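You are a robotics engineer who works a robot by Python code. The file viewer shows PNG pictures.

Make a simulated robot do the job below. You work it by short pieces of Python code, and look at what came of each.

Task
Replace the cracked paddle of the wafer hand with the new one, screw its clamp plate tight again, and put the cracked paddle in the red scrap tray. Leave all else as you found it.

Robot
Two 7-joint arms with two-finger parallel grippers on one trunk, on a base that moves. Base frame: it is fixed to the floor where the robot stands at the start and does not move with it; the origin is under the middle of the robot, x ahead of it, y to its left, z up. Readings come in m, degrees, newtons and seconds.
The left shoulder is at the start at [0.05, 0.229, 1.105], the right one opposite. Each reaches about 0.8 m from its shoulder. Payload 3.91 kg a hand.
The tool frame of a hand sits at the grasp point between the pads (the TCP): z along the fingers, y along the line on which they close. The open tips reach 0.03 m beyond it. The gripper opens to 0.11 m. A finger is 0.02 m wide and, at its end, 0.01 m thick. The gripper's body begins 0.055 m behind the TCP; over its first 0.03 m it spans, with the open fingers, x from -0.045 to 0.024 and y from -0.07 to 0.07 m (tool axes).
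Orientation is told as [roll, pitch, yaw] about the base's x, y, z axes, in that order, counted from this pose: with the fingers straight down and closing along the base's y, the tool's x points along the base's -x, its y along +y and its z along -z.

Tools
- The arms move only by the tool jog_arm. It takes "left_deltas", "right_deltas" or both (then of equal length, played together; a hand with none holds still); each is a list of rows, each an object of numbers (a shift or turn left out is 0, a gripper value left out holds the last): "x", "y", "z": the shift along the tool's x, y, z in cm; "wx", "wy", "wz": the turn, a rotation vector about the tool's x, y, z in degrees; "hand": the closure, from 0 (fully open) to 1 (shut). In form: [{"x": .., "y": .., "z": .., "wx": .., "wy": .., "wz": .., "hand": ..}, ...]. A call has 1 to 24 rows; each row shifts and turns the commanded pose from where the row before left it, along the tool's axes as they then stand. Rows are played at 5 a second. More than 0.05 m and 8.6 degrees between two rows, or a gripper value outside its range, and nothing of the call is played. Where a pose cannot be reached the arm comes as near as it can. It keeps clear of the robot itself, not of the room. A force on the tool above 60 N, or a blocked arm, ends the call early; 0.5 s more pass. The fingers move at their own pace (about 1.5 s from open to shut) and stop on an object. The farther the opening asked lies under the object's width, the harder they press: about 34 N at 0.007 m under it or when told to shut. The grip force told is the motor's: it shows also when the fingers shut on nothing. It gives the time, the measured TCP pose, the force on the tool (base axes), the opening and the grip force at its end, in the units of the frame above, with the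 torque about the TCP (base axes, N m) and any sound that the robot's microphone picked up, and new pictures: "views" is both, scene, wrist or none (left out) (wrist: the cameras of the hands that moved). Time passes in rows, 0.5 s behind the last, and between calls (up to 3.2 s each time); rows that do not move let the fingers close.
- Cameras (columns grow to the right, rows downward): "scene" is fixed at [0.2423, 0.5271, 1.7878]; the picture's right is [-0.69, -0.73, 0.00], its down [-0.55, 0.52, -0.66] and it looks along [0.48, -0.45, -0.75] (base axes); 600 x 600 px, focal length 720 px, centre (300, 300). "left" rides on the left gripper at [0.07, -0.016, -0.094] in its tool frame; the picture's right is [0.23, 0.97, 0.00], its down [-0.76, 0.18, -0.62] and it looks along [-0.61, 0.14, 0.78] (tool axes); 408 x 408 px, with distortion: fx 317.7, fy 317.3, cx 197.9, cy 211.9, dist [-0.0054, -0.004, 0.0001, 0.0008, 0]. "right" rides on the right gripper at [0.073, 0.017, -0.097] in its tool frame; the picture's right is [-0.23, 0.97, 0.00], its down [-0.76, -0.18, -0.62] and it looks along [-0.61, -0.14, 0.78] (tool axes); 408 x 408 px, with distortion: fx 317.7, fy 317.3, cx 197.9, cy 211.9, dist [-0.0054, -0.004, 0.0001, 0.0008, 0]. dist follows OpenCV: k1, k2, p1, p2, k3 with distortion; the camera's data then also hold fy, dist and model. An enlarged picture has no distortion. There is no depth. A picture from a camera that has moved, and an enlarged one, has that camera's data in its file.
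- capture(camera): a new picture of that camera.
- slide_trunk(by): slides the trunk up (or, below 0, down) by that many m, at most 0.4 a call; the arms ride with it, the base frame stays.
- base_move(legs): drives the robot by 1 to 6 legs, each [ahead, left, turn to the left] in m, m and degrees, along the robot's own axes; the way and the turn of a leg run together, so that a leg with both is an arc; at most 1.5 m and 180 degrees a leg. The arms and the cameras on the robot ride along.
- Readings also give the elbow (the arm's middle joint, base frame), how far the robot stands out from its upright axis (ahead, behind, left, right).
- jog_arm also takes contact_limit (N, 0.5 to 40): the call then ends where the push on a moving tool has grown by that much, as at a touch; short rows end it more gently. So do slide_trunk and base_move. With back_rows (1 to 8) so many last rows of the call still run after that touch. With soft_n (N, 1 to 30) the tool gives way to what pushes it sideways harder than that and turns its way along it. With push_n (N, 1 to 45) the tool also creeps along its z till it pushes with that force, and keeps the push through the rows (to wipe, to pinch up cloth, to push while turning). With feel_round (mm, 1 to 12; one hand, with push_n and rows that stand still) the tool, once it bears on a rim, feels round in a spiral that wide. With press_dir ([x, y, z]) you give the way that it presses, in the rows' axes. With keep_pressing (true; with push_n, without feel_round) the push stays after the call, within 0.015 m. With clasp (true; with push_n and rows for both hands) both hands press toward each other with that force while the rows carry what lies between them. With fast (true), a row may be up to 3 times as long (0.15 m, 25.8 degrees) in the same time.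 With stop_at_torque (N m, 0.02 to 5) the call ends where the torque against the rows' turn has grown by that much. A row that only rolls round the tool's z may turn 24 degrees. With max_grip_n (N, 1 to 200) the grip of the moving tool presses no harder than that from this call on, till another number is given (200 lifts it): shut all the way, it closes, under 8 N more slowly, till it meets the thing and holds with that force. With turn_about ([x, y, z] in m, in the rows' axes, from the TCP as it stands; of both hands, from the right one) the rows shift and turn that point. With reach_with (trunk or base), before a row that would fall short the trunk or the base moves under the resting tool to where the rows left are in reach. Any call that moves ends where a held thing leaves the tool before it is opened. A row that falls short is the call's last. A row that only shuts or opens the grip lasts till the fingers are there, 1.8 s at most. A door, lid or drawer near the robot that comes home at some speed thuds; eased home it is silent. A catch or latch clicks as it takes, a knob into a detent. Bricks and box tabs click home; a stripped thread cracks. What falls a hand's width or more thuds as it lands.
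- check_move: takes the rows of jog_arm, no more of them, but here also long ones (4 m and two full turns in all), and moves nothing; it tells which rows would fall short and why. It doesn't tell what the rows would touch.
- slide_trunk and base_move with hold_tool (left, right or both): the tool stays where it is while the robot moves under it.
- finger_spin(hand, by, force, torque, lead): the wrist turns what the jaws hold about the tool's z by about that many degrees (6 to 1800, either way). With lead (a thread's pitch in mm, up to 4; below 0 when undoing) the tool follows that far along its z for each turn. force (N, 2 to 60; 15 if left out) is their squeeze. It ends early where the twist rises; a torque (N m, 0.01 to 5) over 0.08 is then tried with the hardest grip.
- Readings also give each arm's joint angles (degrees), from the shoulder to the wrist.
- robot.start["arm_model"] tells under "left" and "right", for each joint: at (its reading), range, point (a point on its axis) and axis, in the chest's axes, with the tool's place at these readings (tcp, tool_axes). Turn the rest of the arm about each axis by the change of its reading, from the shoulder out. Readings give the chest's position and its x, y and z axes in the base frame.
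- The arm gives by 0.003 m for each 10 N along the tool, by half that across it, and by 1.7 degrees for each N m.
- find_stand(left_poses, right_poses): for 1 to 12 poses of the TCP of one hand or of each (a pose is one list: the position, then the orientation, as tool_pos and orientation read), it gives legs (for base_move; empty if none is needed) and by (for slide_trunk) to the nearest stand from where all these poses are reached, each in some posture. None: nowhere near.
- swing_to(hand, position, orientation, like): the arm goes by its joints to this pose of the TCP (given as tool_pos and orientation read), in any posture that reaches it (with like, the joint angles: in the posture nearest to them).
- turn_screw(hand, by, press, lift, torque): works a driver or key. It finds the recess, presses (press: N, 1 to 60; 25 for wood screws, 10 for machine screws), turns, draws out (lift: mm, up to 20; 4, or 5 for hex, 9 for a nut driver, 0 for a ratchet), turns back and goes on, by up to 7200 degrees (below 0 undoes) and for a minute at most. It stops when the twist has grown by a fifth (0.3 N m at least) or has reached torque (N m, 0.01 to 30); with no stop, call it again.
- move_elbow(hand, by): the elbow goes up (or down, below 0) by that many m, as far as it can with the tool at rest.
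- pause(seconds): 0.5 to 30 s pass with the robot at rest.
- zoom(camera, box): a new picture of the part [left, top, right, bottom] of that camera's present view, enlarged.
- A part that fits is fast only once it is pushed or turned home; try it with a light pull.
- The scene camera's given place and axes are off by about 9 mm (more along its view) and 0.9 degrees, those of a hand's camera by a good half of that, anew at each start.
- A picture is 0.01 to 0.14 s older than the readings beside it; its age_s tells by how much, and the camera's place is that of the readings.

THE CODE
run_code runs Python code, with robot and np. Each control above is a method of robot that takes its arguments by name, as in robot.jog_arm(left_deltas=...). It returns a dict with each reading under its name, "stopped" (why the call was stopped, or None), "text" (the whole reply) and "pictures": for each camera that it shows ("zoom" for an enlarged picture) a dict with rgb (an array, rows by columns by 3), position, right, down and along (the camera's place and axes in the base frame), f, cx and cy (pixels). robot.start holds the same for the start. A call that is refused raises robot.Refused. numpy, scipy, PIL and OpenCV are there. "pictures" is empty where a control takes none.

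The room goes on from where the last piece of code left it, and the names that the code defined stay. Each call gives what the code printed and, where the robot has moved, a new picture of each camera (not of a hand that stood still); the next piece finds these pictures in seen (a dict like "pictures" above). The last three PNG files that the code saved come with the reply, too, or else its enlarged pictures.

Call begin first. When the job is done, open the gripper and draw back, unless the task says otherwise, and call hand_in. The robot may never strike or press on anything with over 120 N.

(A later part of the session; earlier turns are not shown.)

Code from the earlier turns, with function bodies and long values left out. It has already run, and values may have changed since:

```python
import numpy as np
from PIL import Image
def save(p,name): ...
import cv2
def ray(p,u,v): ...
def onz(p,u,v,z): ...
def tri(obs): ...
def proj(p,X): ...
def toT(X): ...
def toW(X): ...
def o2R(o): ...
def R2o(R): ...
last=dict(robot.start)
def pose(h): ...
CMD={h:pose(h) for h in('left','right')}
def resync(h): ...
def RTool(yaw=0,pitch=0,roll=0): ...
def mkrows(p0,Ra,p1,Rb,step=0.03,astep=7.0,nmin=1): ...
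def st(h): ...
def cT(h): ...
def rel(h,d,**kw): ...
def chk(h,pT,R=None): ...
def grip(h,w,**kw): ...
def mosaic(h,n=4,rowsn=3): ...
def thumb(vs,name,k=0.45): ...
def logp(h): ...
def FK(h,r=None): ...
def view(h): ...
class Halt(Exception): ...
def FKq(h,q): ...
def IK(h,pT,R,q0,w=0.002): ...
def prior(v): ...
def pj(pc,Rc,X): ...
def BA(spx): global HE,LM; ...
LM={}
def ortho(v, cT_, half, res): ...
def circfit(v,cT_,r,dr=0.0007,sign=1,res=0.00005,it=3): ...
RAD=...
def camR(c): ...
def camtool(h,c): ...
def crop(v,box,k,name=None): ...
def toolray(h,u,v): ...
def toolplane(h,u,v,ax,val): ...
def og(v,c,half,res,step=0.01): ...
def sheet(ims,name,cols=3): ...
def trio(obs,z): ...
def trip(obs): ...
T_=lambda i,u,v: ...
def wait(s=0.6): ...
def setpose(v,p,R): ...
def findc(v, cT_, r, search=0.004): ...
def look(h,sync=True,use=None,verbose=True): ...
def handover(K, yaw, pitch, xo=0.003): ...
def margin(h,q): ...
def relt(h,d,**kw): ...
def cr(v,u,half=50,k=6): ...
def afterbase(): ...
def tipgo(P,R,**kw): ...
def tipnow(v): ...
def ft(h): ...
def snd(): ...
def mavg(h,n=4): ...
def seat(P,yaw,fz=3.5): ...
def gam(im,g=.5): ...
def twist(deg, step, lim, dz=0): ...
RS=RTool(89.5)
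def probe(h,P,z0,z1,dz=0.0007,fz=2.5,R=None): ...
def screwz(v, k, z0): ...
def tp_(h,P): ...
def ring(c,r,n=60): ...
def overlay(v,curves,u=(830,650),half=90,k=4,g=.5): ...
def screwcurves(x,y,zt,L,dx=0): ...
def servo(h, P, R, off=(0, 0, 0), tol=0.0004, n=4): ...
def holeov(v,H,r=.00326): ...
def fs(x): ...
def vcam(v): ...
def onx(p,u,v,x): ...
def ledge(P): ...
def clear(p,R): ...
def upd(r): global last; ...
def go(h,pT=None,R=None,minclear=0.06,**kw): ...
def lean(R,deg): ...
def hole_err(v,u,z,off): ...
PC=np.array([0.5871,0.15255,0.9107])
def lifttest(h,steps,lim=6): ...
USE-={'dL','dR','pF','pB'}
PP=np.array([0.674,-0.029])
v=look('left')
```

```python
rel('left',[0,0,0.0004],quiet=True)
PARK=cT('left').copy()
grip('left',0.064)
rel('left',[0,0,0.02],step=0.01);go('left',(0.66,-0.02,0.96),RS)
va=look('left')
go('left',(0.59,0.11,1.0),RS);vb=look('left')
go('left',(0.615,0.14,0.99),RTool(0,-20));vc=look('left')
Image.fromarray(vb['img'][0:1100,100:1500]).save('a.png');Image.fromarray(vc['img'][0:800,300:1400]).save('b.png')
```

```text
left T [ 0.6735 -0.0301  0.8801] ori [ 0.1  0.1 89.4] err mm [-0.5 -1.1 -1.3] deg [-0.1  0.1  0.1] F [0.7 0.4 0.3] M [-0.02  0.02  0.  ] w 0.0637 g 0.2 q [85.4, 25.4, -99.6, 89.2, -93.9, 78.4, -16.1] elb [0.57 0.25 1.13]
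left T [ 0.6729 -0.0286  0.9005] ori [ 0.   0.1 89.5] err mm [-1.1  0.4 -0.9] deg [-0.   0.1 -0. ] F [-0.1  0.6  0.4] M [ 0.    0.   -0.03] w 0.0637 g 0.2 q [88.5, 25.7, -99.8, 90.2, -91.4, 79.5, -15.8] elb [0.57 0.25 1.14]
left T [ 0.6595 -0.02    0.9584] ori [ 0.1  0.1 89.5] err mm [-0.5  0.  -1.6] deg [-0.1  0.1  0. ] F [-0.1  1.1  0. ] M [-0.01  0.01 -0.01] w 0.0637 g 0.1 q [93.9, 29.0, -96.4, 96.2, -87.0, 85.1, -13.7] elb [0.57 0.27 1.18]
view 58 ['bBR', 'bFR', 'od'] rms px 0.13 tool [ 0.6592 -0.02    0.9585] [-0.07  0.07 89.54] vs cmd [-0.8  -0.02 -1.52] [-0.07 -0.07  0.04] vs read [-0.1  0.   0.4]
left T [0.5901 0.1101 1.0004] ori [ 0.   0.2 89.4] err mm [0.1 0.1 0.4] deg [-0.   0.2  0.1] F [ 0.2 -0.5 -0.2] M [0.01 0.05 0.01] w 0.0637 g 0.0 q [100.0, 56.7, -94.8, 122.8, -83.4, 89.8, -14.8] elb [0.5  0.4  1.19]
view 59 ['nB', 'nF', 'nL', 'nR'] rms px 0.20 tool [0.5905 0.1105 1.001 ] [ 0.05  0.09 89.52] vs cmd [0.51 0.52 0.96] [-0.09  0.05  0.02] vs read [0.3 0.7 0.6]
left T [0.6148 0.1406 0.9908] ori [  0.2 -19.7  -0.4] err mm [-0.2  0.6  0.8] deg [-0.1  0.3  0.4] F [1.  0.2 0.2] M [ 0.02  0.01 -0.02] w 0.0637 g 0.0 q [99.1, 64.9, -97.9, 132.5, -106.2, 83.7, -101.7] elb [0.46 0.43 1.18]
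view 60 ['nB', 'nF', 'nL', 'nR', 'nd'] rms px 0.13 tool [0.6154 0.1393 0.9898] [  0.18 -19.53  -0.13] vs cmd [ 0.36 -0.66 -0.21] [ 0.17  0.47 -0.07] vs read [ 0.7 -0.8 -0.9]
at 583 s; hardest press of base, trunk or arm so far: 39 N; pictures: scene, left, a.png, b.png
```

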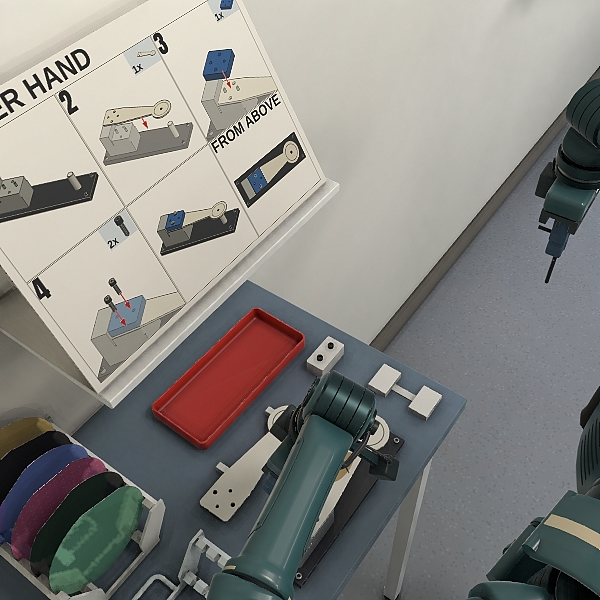

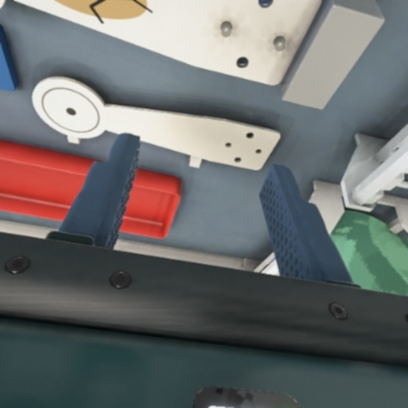

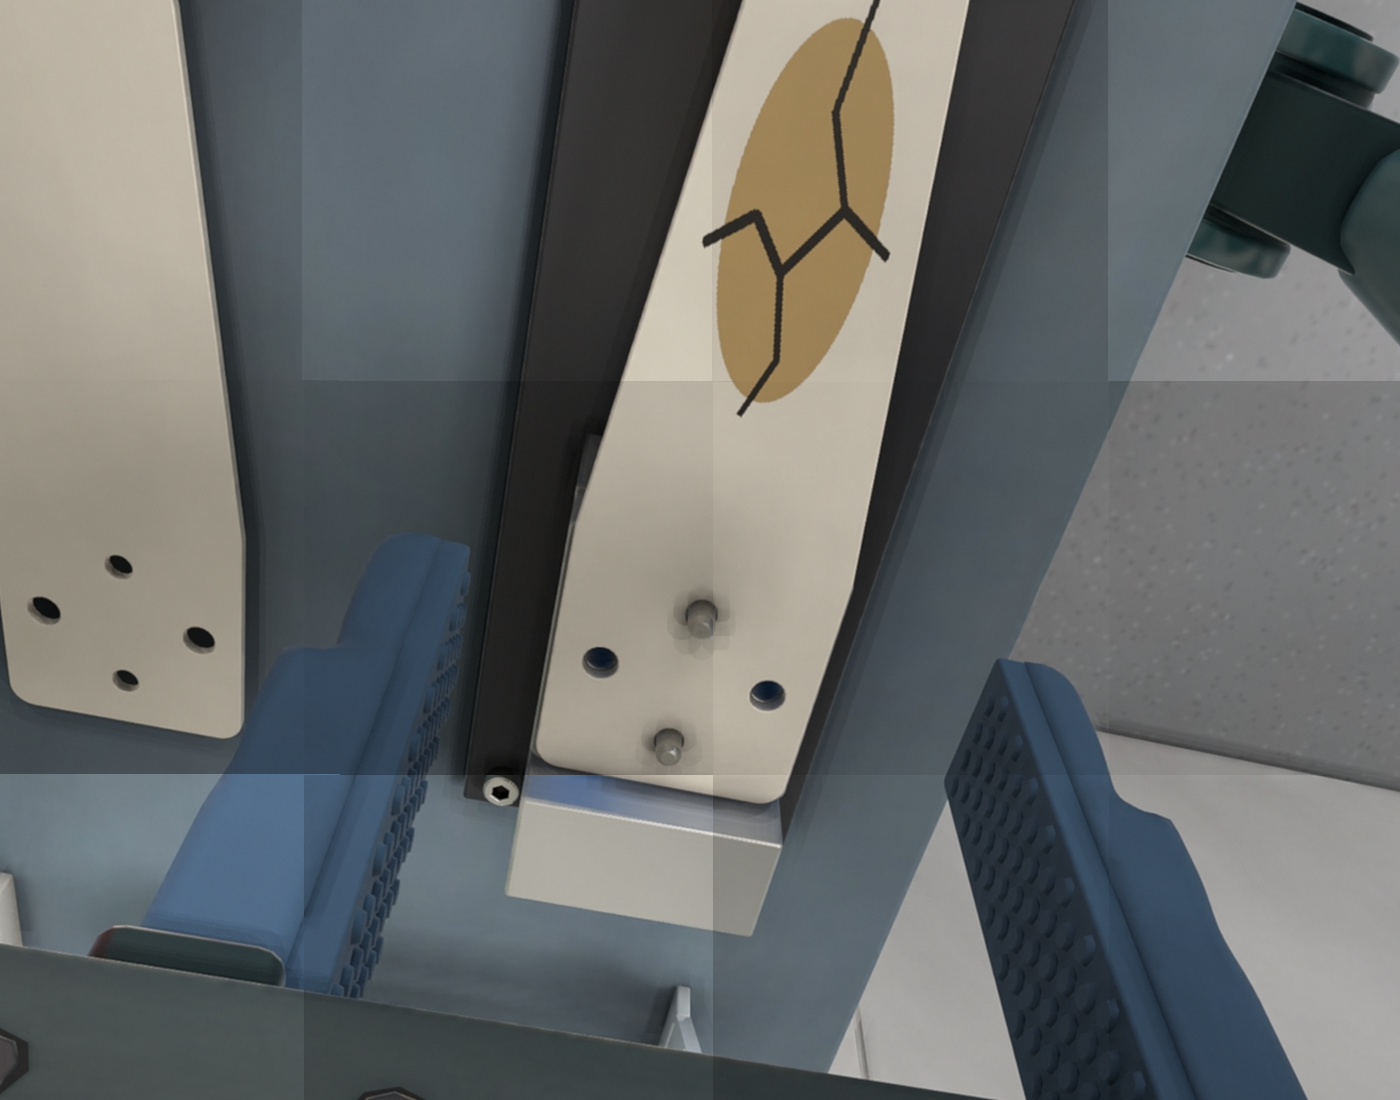

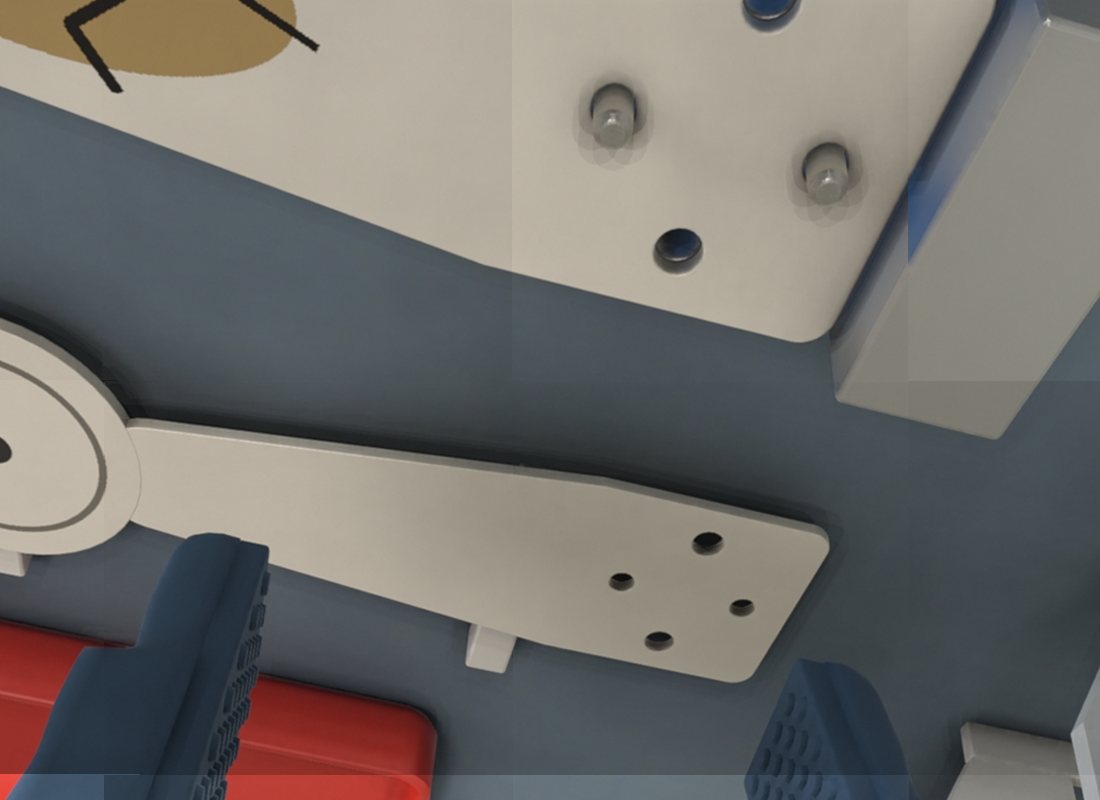

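```python
# parked plate's holes as landmarks
for k,d,r_ in[('qR',(0,-.014),.00262),('qL',(0,.014),.00262),('qF',(-.016,0),.00329),('qB',(.016,0),.00329)]:
    c,rr_,q,mx=findc(va,np.array([PARK[0]+d[0],PARK[1]+d[1],0.8578]),r_,.003);print(k,c,rr_,q,mx)
    LM[k]=toW(c);RAD[k]=r_;USE.add(k)
for k,P in[('oF',(0.5712,0.1526,0.9007)),('oB',(0.6031,0.1524,0.9007))]:
    for vv in(vb,vc):
        c,rr_,q,mx=findc(vv,np.array(P),.0032,.002);print(k,c,rr_,q,mx)
sheet([og(vb,(0.587,0.15,0.9007),0.04,0.00013,0.01),og(vc,(0.587,0.15,0.9007),0.04,0.00013,0.01)],'b.png',2)
GO=np.array([0.5871-0.0094*0.0725,0.080])
go('left',(0.60,0.10,1.0),RS)
grip('left',0.058)
v=servo('left',(*GO,0.945),RS,tol=.0004)
go('left',(*GO,0.927),RS,step=0.005,contact_limit=4)
v=look('left');Image.fromarray(gam(v['img'][0:1100,250:1450],.8)).save('a.png')
```

```text
qR [ 0.6733 -0.0434  0.8578] 0.002647923464211912 2.6065310569690237e-05 0.8645228743553162
qL [ 0.6736 -0.0154  0.8578] 0.002644172237026158 1.9962534797208955e-05 0.8754514455795288
qF [ 0.6575 -0.0292  0.8578] 0.0032448858060650176 2.469524230100155e-05 0.8477160930633545
qB [ 0.6895 -0.0295  0.8578] 0.0032276722611022245 3.1224054209759116e-05 0.8601561188697815
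oF [0.5708 0.1529 0.9007] 0.003275828705834527 2.4136051516217094e-05 0.930955708026886
oF [0.5692 0.1504 0.9007] 0.0025844945196357516 8.555468459486147e-05 0.31716081500053406
oB [0.6029 0.1525 0.9007] 0.0032606274992106224 2.230794528016382e-05 0.9370098114013672
oB [0.6034 0.1523 0.9007] 0.0032864203742819812 1.9437001657713826e-05 0.9346203207969666
left T [0.5988 0.0988 0.9984] ori [ 0.4 -0.1 89.4] err mm [-1.2 -1.2 -1.6] deg [-0.4 -0.1  0.1] F [ 0.9 -0.1  0.9] M [-0.   -0.01 -0.01] w 0.0637 g 0.0 q [98.9, 53.8, -93.7, 119.9, -83.5, 90.6, -14.8] elb [0.51 0.38 1.19]
left T [0.5994 0.0992 0.9984] ori [ 0.4 -0.1 89.4] err mm [-0.6 -0.8 -1.6] deg [-0.4 -0.1  0.1] F [ 0.3 -0.4  1. ] M [-0.02 -0.03 -0.03] w 0.0576 g 0.0 q [98.9, 53.8, -93.7, 119.8, -83.4, 90.7, -14.9] elb [0.51 0.38 1.19]
servo ['nF', 'nR'] err mm [0.33 0.32 0.65] ori [ 0.36 -0.09 89.41]
servo ['nF'] err mm [ 0.42  0.63 -0.61] ori [ 0.4  -0.09 89.4 ]
servo ['nF', 'nR'] err mm [-0.34 -0.28  0.6 ] ori [ 0.37 -0.09 89.44]
servo ['nF'] err mm [-0.53 -0.31 -0.3 ] ori [ 0.4 -0.1 89.4]
left T [0.5875 0.0813 0.9267] ori [ 0.4 -0.2 89.4] err mm [ 1.1  1.3 -0.3] deg [-0.4 -0.2  0.1] F [ 0.3 -0.5 -0.7] M [0.   0.01 0.  ] w 0.0576 g 0.1 q [91.8, 50.2, -100.4, 121.1, -93.4, 81.9, -9.7] elb [0.52 0.37 1.16]
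view 65 [] rms px -1.00 tool [0.5868 0.0806 0.9271] [ 0.4 -0.1 89.4] vs cmd [0.42 0.57 0.1 ] [ 0.1  0.4 -0.1] vs read [-0.4 -0.6 -0.1]
at 594 s; hardest press of base, trunk or arm so far: 39 N; pictures: scene, left, b.png, a.png
```

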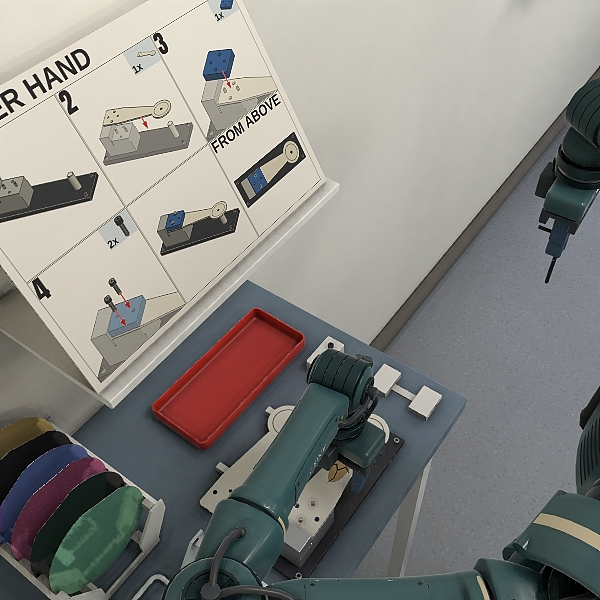

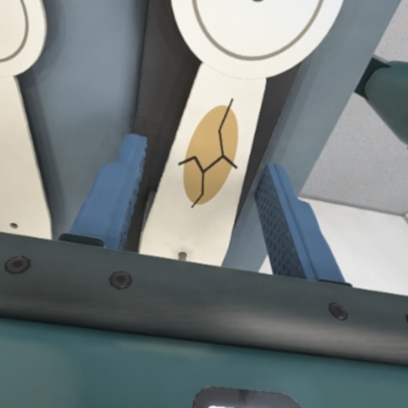

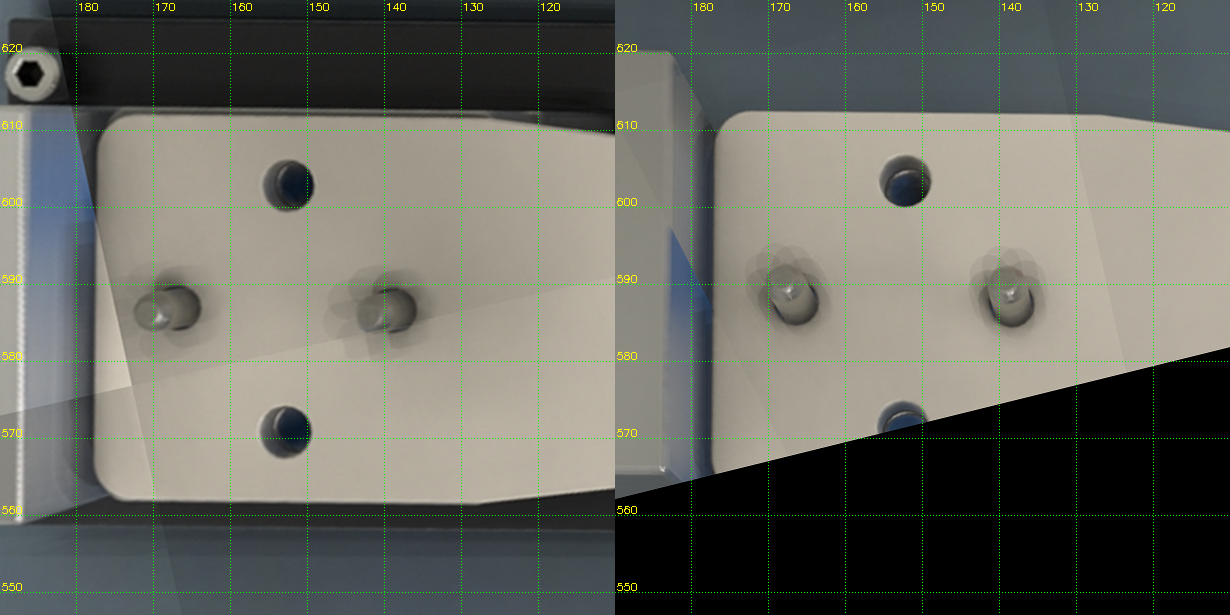

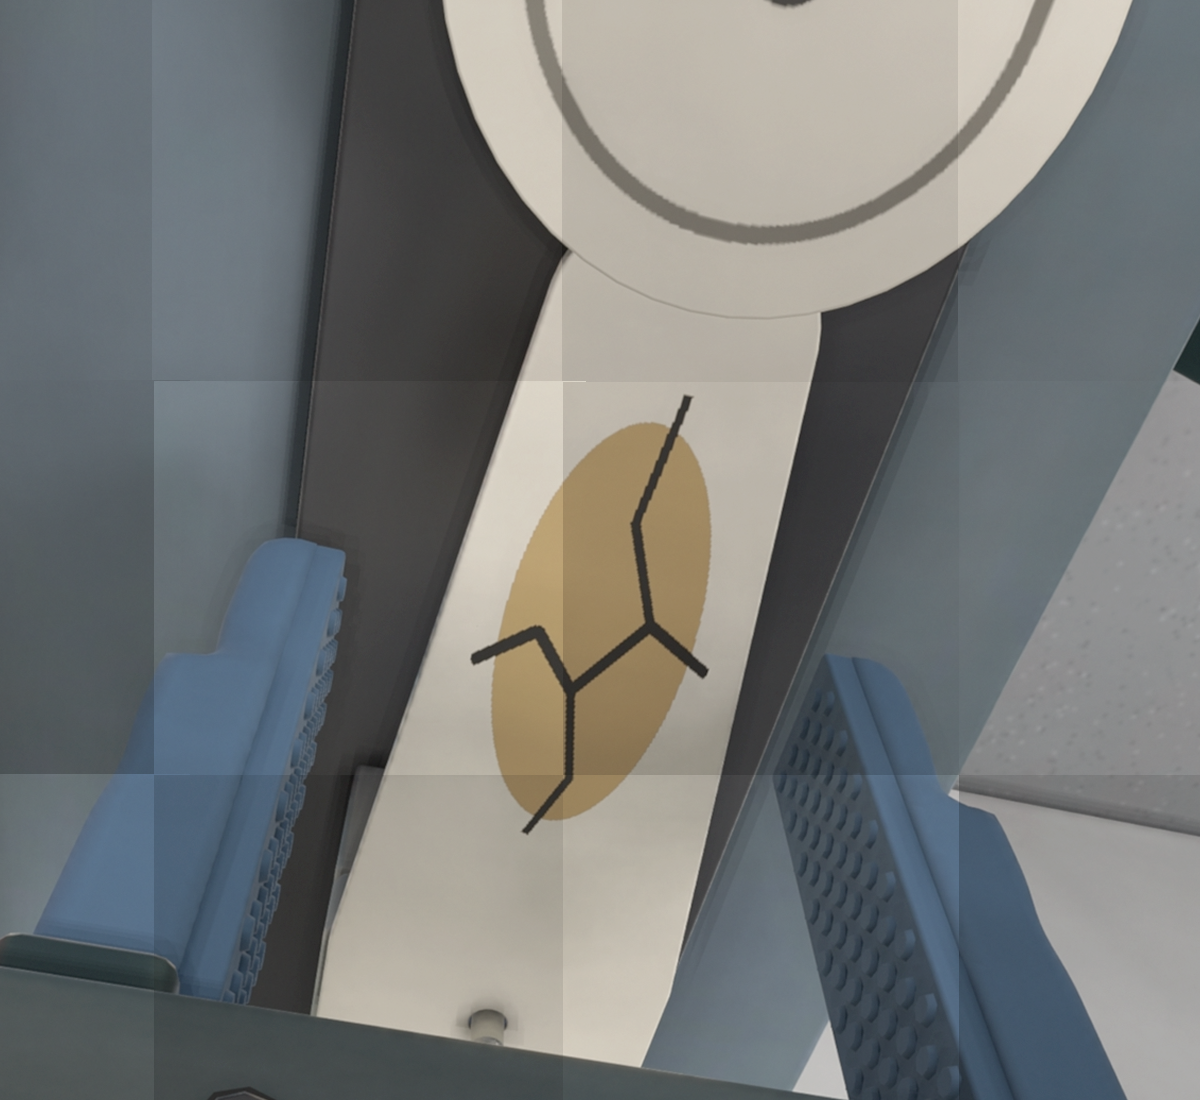

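```python
def tortho(v,z,c=(0,0),half=0.05,res=0.0001):
    # patch on a plane of the tool frame; image right = +y tool, up = +x tool
    n=int(round(2*half/res));g=(np.arange(n)+.5)*res-half
    Y,X=np.meshgrid(c[1]+g,c[0]-g);P=np.stack([X,Y,np.full_like(X,z)],-1).reshape(-1,3)
    uv=(tp_(v['h'],P)-.5).reshape(n,n,2).astype(np.float32);return cv2.remap(v['img'],uv[...,0],uv[...,1],cv2.INTER_CUBIC)
def edges(v,z,xs):
    im=tortho(v,z).astype(float)[...,0];out=[]
    for x in xs:
        i=int((0.05-x)/0.0001);row=im[i-2:i+3].mean(0);g=row[4:]-row[:-4]
        l=np.argmax(g[230:400])+232;r_=np.argmin(g[600:770])+602;out.append((x,(l+.5)*.1-50,(r_+.5)*.1-50,((l+r_)/2+.5)*.1-50))
    return np.array(out)
E=edges(v,0.0263,[0.04,0.03,0.02,0.0,-0.02,-0.03]);print(E)
dy=np.polyfit(E[:,0],E[:,3],1)[1]/1000;print('centre offset',dy)
relt('left',[0,dy,0])
grip('left',0.0,max_grip_n=30);wait();st('left');print(ft('left'))
lifttest('left',[0.001,0.001,0.002,0.002,0.003,0.004,0.005])
v=look('left',use={'nR','nF','nd'});Image.fromarray(gam(v['img'][0:1100,250:1450],.8)).save('a.png')
r=robot.zoom(camera='scene',box=[255,425,385,555]);save(r['pictures']['zoom'],'b.png')
```

```text
[[  0.04 -13.95  15.25   0.65]
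 [  0.03 -15.15  16.45   0.65]
 [  0.02 -16.35  17.65   0.65]
 [  0.   -18.65  20.05   0.7 ]
 [ -0.02 -21.15  22.55   0.7 ]
 [ -0.03 -22.45  23.75   0.65]]
centre offset 0.0006694915254237332
left T [0.5864 0.0799 0.9263] ori [ 0.4 -0.1 89.4] err mm [ 0.7 -0.1 -0.7] deg [-0.4 -0.1  0.1] F [0.6 0.3 0.5] M [-0.03  0.02  0.02] w 0.0576 g 0.0 q [91.9, 50.1, -100.3, 121.3, -93.4, 82.0, -9.5] elb [0.52 0.37 1.16]
left T [0.5864 0.0798 0.9263] ori [ 0.3 -0.2 89.4] err mm [ 0.6 -0.2 -0.7] deg [-0.3 -0.2  0.1] F [-0.1 -0.5 -0.1] M [ 0.01 -0.01 -0.02] w 0.0398 g 27.6 q [91.9, 50.1, -100.3, 121.3, -93.4, 82.0, -9.5] elb [0.52 0.37 1.16]
left T [0.5864 0.0798 0.9263] ori [ 0.3 -0.2 89.4] err mm [ 0.6 -0.2 -0.7] deg [-0.3 -0.2  0.1] F [ 0.5 -0.3 -0.2] M [-0.02  0.    0.  ] w 0.0398 g 27.5 q [91.9, 50.1, -100.3, 121.3, -93.4, 82.0, -9.4] elb [0.52 0.37 1.16]
(array([-0.1357,  0.4868,  0.07  ]), array([-0.0196,  0.004 ,  0.    ]))
0.928 [ 0.4 -0.1  0.1] [-0.03  0.02  0.  ] 0.0398
0.929 [0.4 0.1 0. ] [ 0.02 -0.    0.03] 0.0397
0.931 [ 0.2  0.1 -1. ] [ 0.01 -0.    0.02] 0.0397
0.933 [-0.2  0.2 -0.7] [ 0.01 -0.01  0.01] 0.0397
0.936 [ 0.2  0.1 -0.8] [ 0.02 -0.04  0.  ] 0.0397
0.94 [ 0.3 -0.4 -0.4] [-0.   -0.02 -0.03] 0.0397
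0.945 [-0.2  0.2 -1. ] [-0.01  0.03 -0.03] 0.0397
view 66 ['nF', 'nR'] rms px 0.27 tool [0.5867 0.0797 0.9452] [ 0.35 -0.18 89.43] vs cmd [ 0.95 -0.35  0.24] [ 0.18  0.35 -0.07] vs read [-0.5 -0.9  1.1]
at 604 s; hardest press of base, trunk or arm so far: 39 N; pictures: scene, left, a.png, b.png
```

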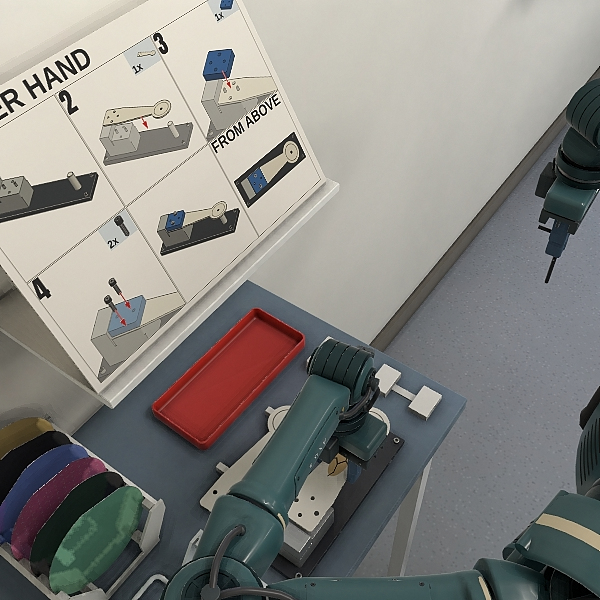

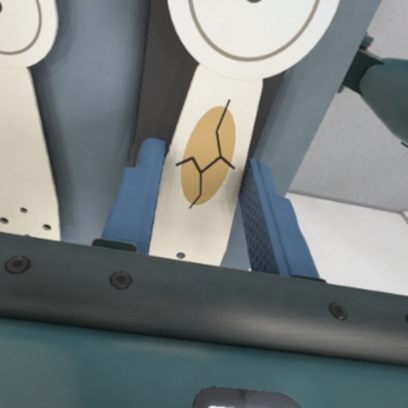

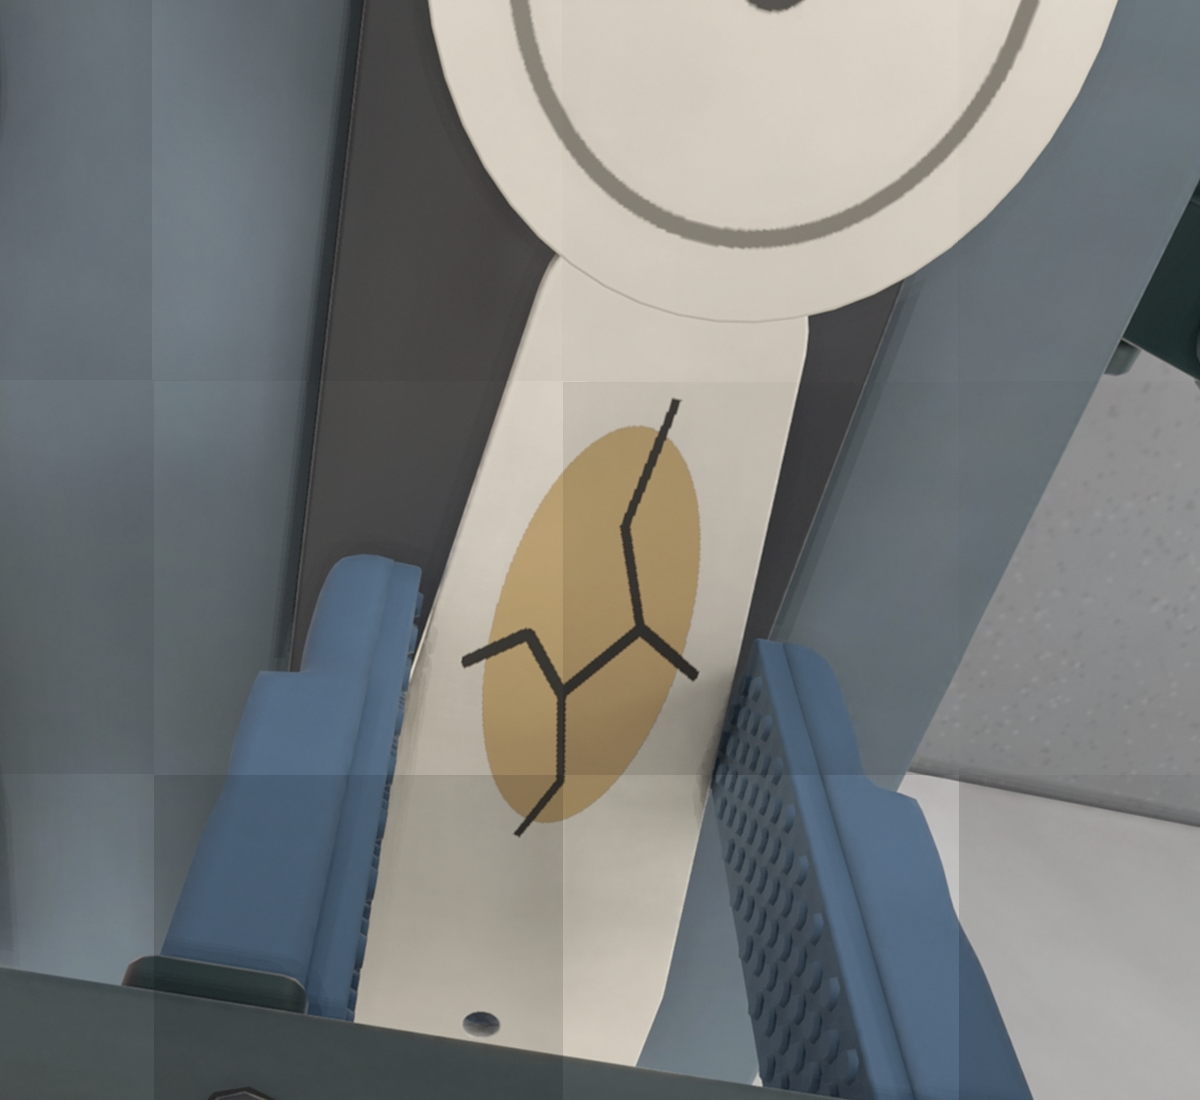

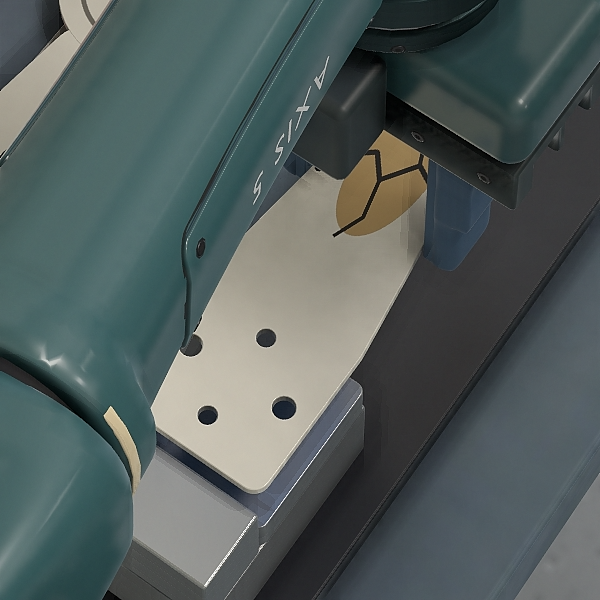

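```python
USE-={'od'}
rel('left',[0,0,0.03])
go('left',(0.66,0.03,0.98),RS)
r=upd(robot.slide_trunk(by=-0.06,hold_tool='both'));print(r['stopped']);wait();resync('left');resync('right');st('left');st('right')
RY=RTool(88.3)
go('left',(0.70,0.025,0.955),lean(RY,35),astep=5)
r=upd(robot.move_elbow(hand='left',by=float(1.06-last['left_elbow'][2])));st('left')
for P,a in[((0.815,0.025,0.928),35),((0.826,0.025,0.889),12)]:
    print(clear(toW(P),lean(RY,a)),IK('left',P,lean(RY,a),np.array(last['left_joint angles'])));chk('left',P,lean(RY,a))
v=look('left',sync=False);Image.fromarray(v['img']).save('a.png')
```

```text
left T [0.5858 0.0797 0.9745] ori [ 0.4 -0.2 89.4] err mm [-0.9  0.1 -0.7] deg [-0.4 -0.2  0.1] F [-0.1  0.  -0.5] M [-0.01 -0.05  0.04] w 0.0397 g 27.6 q [96.5, 50.6, -96.1, 122.0, -86.8, 87.2, -9.8] elb [0.52 0.37 1.18]
left T [0.6592 0.0315 0.9787] ori [ 0.4 -0.2 89.4] err mm [-0.8  1.5 -1.3] deg [-0.4 -0.2  0.1] F [-0.6 -0.5 -1.3] M [-0.01  0.01  0.01] w 0.0397 g 27.4 q [95.2, 37.7, -94.6, 101.5, -86.0, 88.0, -17.3] elb [0.56 0.31 1.18]
None
left T [0.6597 0.0306 0.9791] ori [ 0.4 -0.1 89.4] err mm [0. 0. 0.] deg [0. 0. 0.] F [-0.9 -0.   0.5] M [0.02 0.03 0.01] w 0.0397 g 27.2 q [101.3, 37.2, -92.1, 100.0, -80.1, 93.4, -17.9] elb [0.55 0.31 1.15]
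right T [ 0.4766 -0.2829  1.1191] ori [0.  0.  2.5] err mm [0. 0. 0.] deg [0. 0. 0.] F [-0.   0.3  0.4] M [-0.02 -0.05  0.01] w 0.0045 g 33.9 q [131.6, 51.8, -96.1, 117.2, -54.4, 101.7, -124.6] elb [ 0.31 -0.52  1.24]
left T [0.7    0.0236 0.954 ] ori [-35.3  -1.1  88.7] err mm [-0.  -1.4 -1. ] deg [ 0.3 -0.2 -0. ] F [-0.1 -0.3  0.4] M [0.   0.   0.02] w 0.0397 g 28.0 q [100.3, 39.2, -99.8, 116.4, -119.9, 82.6, -1.0] elb [0.55 0.32 1.14]
left T [0.7002 0.0241 0.9541] ori [-35.4  -1.2  88.9] err mm [ 0.2 -0.9 -0.9] deg [ 0.4 -0.4 -0.1] F [ 0.6 -0.4 -0.4] M [ 0.03  0.04 -0.04] w 0.0397 g 27.9 q [81.3, 39.0, -78.1, 116.4, -128.7, 95.1, -9.6] elb [0.55 0.32 1.07]
0.07587872111808092 (array([  80.6,   32.7,  -79.3,   89.2, -129.9,   80.6,  -25.4]), 0.000531657227309094)
every row is in reach
0.06915195586057687 (array([  78.8,   22.8,  -73.4,   63.8, -113.7,   88.2,  -43.4]), 0.0014851307886212207)
every row is in reach
view 67 ['nd', 'qB', 'qL', 'qR'] rms px 0.27 tool [0.6982 0.0237 0.9547] [-35.31  -0.99  88.84] vs cmd [-1.77 -1.31 -0.33] [ 0.01 -0.32  0.23] vs read [-1.7 -0.2  0.4]
at 611 s; hardest press of base, trunk or arm so far: 39 N; pictures: scene, left, a.png
```

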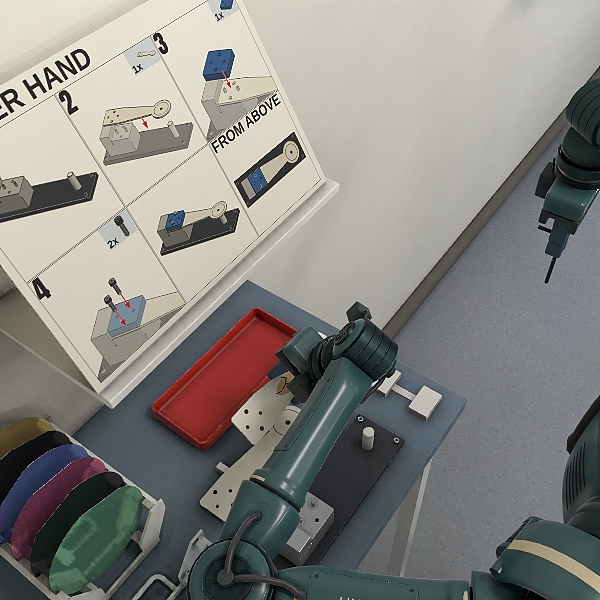

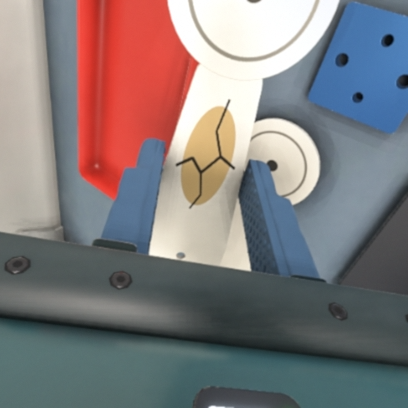

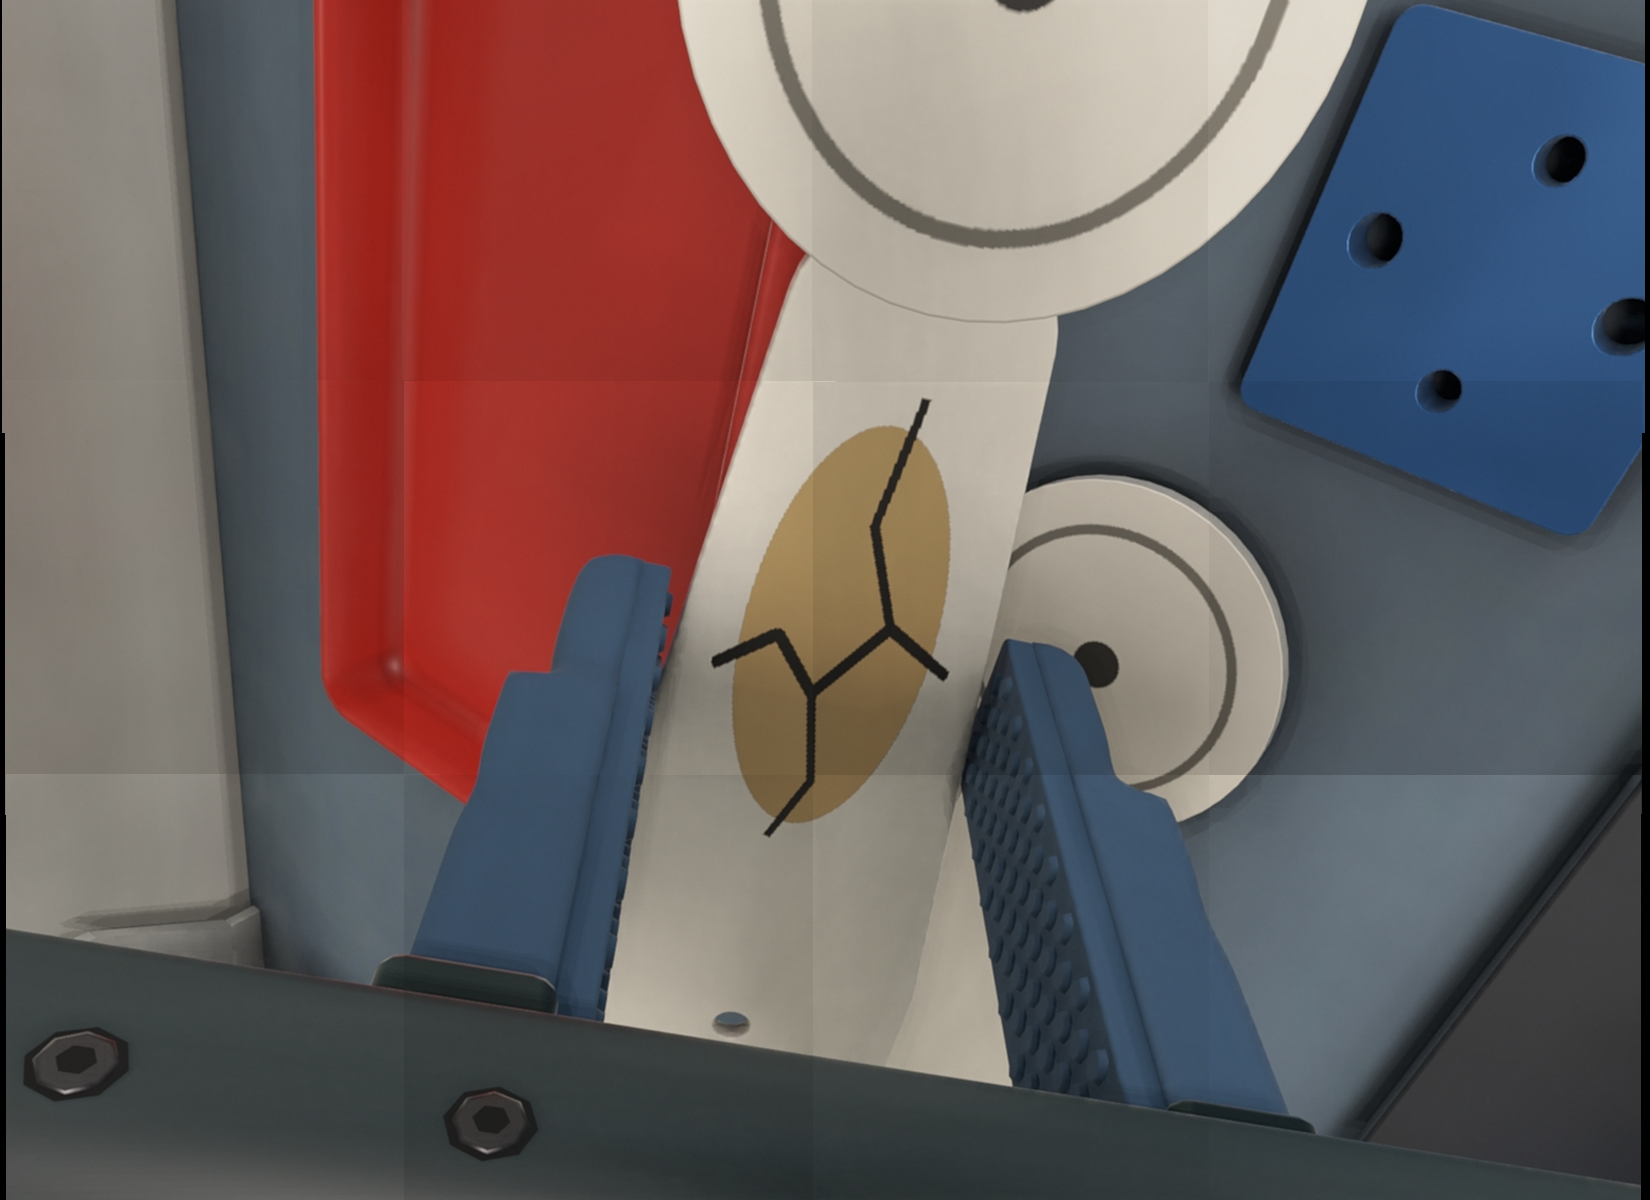

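```python
CMD['left']=(v['tool'][0],v['tool'][1])
PO=np.array([0,0,0.028])
def pgo(P,a,**kw):
    R=lean(RY,a);r=go('left',np.array(P)-toT(R@PO),R,step=0.012,astep=3,contact_limit=5,**kw);print('   clear %.3f elbow z %.3f'%(clear(*CMD['left']),last['left_elbow'][2]))
    if r['stopped']:raise Halt('touch')
pgo((0.76,0.025,0.914),35)
pgo((0.832,0.025,0.905),35)
pgo((0.832,0.025,0.887),30)
wait()
r=robot.zoom(camera='scene',box=[140,230,380,470]);save(r['pictures']['zoom'],'a.png')
```

```text
left T [0.7442 0.0265 0.936 ] ori [-35.3  -1.1  88.4] err mm [ 0.3  1.5 -0.9] deg [0.3 0.  0.2] F [-0.  -0.2 -1.2] M [0.02 0.05 0.01] w 0.0397 g 27.7 q [80.0, 37.9, -79.3, 106.8, -130.6, 88.2, -15.8] elb [0.55 0.32 1.06]
   clear 0.128 elbow z 1.058
left T [0.8185 0.0257 0.9281] ori [-34.8  -1.   88.4] err mm [2.5 0.7 0.2] deg [-0.2  0.1  0.2] F [ 0.3 -0.1 -0.8] M [0.04 0.02 0.  ] w 0.0397 g 27.8 q [80.5, 32.8, -79.2, 88.6, -129.7, 80.2, -26.1] elb [0.56 0.29 1.06]
   clear 0.075 elbow z 1.059
left T [0.8192 0.026  0.9115] ori [-29.9  -0.5  88.3] err mm [1.2 1.  0.3] deg [-0.1  0.4  0. ] F [ 1.   0.7 -0.6] M [0.01 0.01 0.05] w 0.0397 g 27.6 q [79.6, 31.3, -78.8, 84.2, -125.7, 80.2, -29.2] elb [0.57 0.28 1.06]
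   clear 0.074 elbow z 1.057
at 619 s; hardest press of base, trunk or arm so far: 39 N; pictures: scene, left, a.png
```

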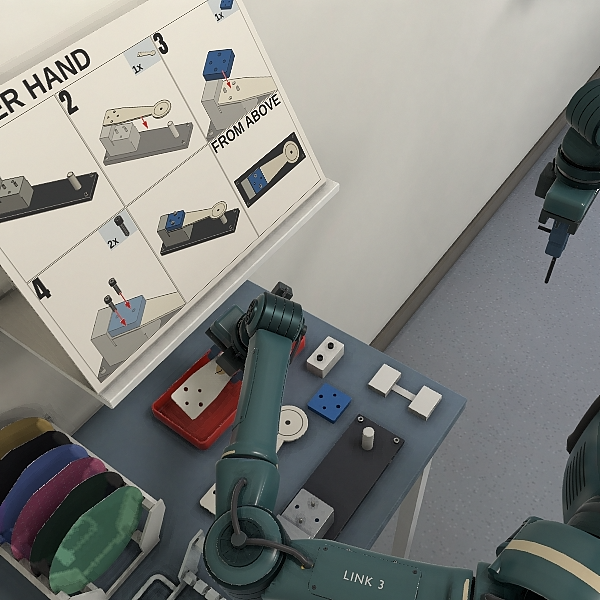

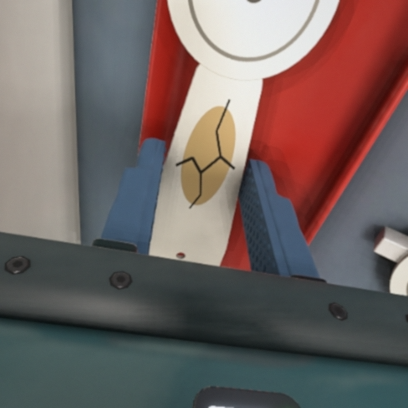

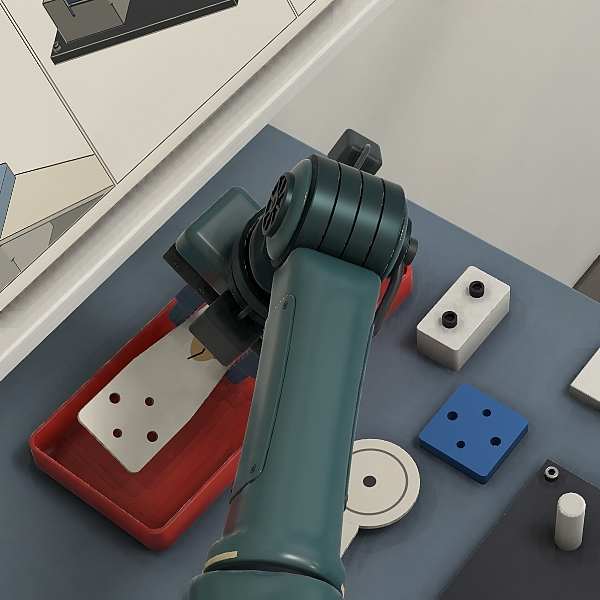

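```python
pgo((0.831,0.025,0.871),22)
pgo((0.831,0.025,0.864),12)
pgo((0.831,0.025,0.862),7)
p=cT('left')
o=probe('left',p,p[2]-0.001,p[2]-0.008,dz=0.001,fz=1.0)
r=robot.zoom(camera='scene',box=[140,230,380,470]);save(r['pictures']['zoom'],'a.png')
```

```text
left T [0.8226 0.027  0.8975] ori [-22.1  -0.6  88.2] err mm [2.1 2.  0.5] deg [0.1 0.1 0.2] F [ 0.5  0.6 -0.2] M [-0.   -0.01 -0.02] w 0.0397 g 27.3 q [79.5, 28.4, -78.0, 76.3, -119.0, 82.2, -35.0] elb [0.57 0.27 1.05]
   clear 0.071 elbow z 1.053
left T [0.8262 0.0268 0.8907] ori [-12.   -0.4  88.1] err mm [ 1.1  1.8 -0.7] deg [0.  0.  0.2] F [-0.3 -0.4 -0.7] M [0.   0.02 0.03] w 0.0397 g 27.7 q [80.5, 23.6, -76.6, 64.3, -111.1, 86.7, -43.0] elb [0.58 0.24 1.05]
   clear 0.067 elbow z 1.055
left T [0.83   0.0255 0.889 ] ori [-6.9 -0.4 88.1] err mm [ 2.4  0.5 -0.8] deg [-0.1 -0.2  0.2] F [ 0.7  0.6 -0.3] M [-0.04 -0.    0.02] w 0.0397 g 27.7 q [81.3, 20.1, -76.1, 56.1, -107.9, 89.5, -47.7] elb [0.58 0.22 1.06]
   clear 0.066 elbow z 1.060
0.8888 [ 0.002   0.0098 -0.85  ] [0.01 0.01 0.02]
0.8878 [-0.1814 -0.2897 -0.49  ] [0.03 0.04 0.01]
0.8868 [ 0.6487 -0.1218  1.44  ] [-0.02  0.05 -0.03]
at 625 s; hardest press of base, trunk or arm so far: 39 N; pictures: scene, left, a.png
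```

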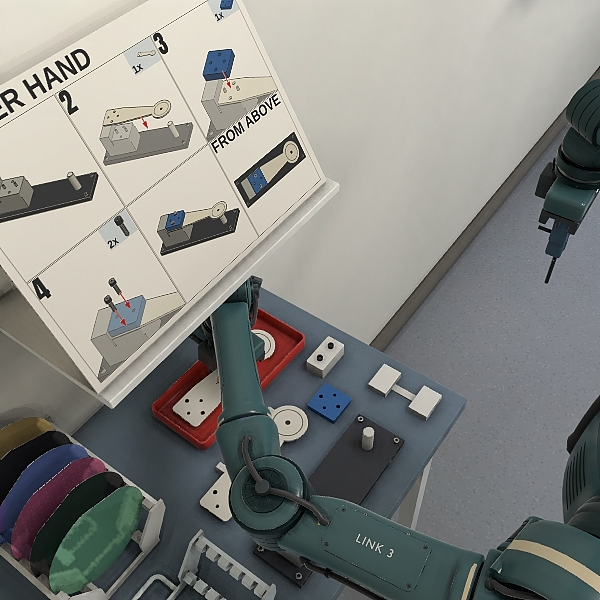

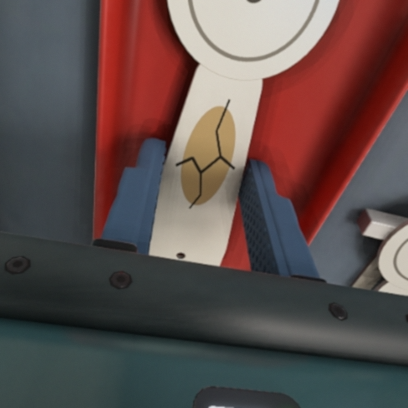

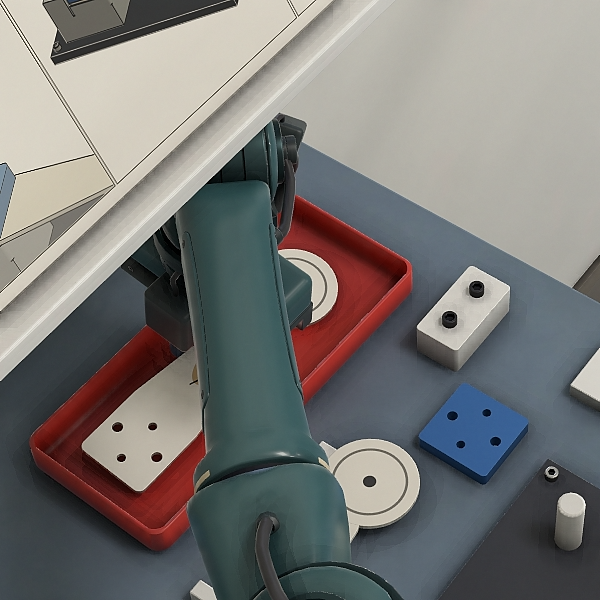

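```python
rel('left',[0,0,0.001],quiet=True)
grip('left',0.051)
pgo((0.831,0.025,0.866),12)
pgo((0.830,0.025,0.875),22)
pgo((0.830,0.025,0.892),31)
pgo((0.829,0.025,0.908),35)
pgo((0.72,0.025,0.92),35)
go('left',(0.64,0.03,0.98),lean(RS,10))
wait()
r=robot.zoom(camera='scene',box=[140,290,340,490]);save(r['pictures']['zoom'],'a.png')
```

```text
left T [0.8305 0.0261 0.8879] ori [-6.9 -0.3 88.1] err mm [2.9 1.1 0.1] deg [-0.1 -0.1  0.2] F [0.4 0.2 2.3] M [-0.01  0.06 -0.03] w 0.0509 g 0.0 q [81.2, 20.0, -76.2, 55.9, -107.9, 89.4, -47.8] elb [0.58 0.22 1.06]
left T [0.8254 0.0252 0.8933] ori [-12.   -0.5  88. ] err mm [ 0.2  0.2 -0.1] deg [ 0.  -0.1  0.4] F [ 0.5 -0.2 -0.3] M [-0.   -0.01 -0.02] w 0.0509 g 0.1 q [80.8, 23.4, -76.7, 64.0, -110.9, 87.0, -43.2] elb [0.58 0.24 1.06]
   clear 0.065 elbow z 1.057
left T [0.821  0.0262 0.8995] ori [-21.9  -0.8  88. ] err mm [ 1.5  1.2 -1.5] deg [-0.1  0.   0.5] F [-0.2  0.1  0.2] M [0.04 0.   0.  ] w 0.0509 g 0.1 q [80.1, 28.4, -78.3, 76.4, -118.4, 82.6, -35.0] elb [0.57 0.26 1.05]
   clear 0.067 elbow z 1.055
left T [0.8168 0.0255 0.9159] ori [-31.   -0.8  88.2] err mm [ 1.2  0.5 -0.1] deg [0.  0.2 0.3] F [0.4 0.  0.1] M [0.02 0.01 0.  ] w 0.0509 g 0.0 q [80.2, 32.0, -79.4, 86.0, -126.3, 80.3, -28.0] elb [0.56 0.29 1.06]
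   clear 0.074 elbow z 1.056
left T [0.8153 0.0257 0.9308] ori [-34.8  -1.1  88.2] err mm [ 2.3  0.7 -0.1] deg [-0.2  0.1  0.4] F [ 0.1 -0.3 -0.3] M [ 0.01 -0.    0.  ] w 0.0509 g 0.2 q [81.0, 33.1, -79.6, 89.4, -129.2, 80.6, -25.9] elb [0.56 0.29 1.06]
   clear 0.075 elbow z 1.058
left T [0.7068 0.0278 0.9431] ori [-34.7  -1.1  88.3] err mm [2.9 2.8 0.2] deg [-0.3  0.1  0.3] F [-0.7 -0.6 -0.2] M [-0.   -0.01 -0.01] w 0.0509 g 0.1 q [80.3, 39.6, -78.9, 115.1, -129.3, 92.9, -11.0] elb [0.55 0.32 1.06]
   clear 0.128 elbow z 1.060
left T [0.6429 0.0321 0.9827] ori [-10.   -0.2  89.3] err mm [2.9 2.1 2.7] deg [ 0.  -0.1  0.2] F [ 1.6 -0.7  1.5] M [ 0.    0.02 -0.02] w 0.0509 g 0.1 q [85.8, 38.8, -73.6, 111.9, -97.9, 102.5, -10.3] elb [0.55 0.32 1.1 ]
at 639 s; hardest press of base, trunk or arm so far: 39 N; pictures: scene, left, a.png
```

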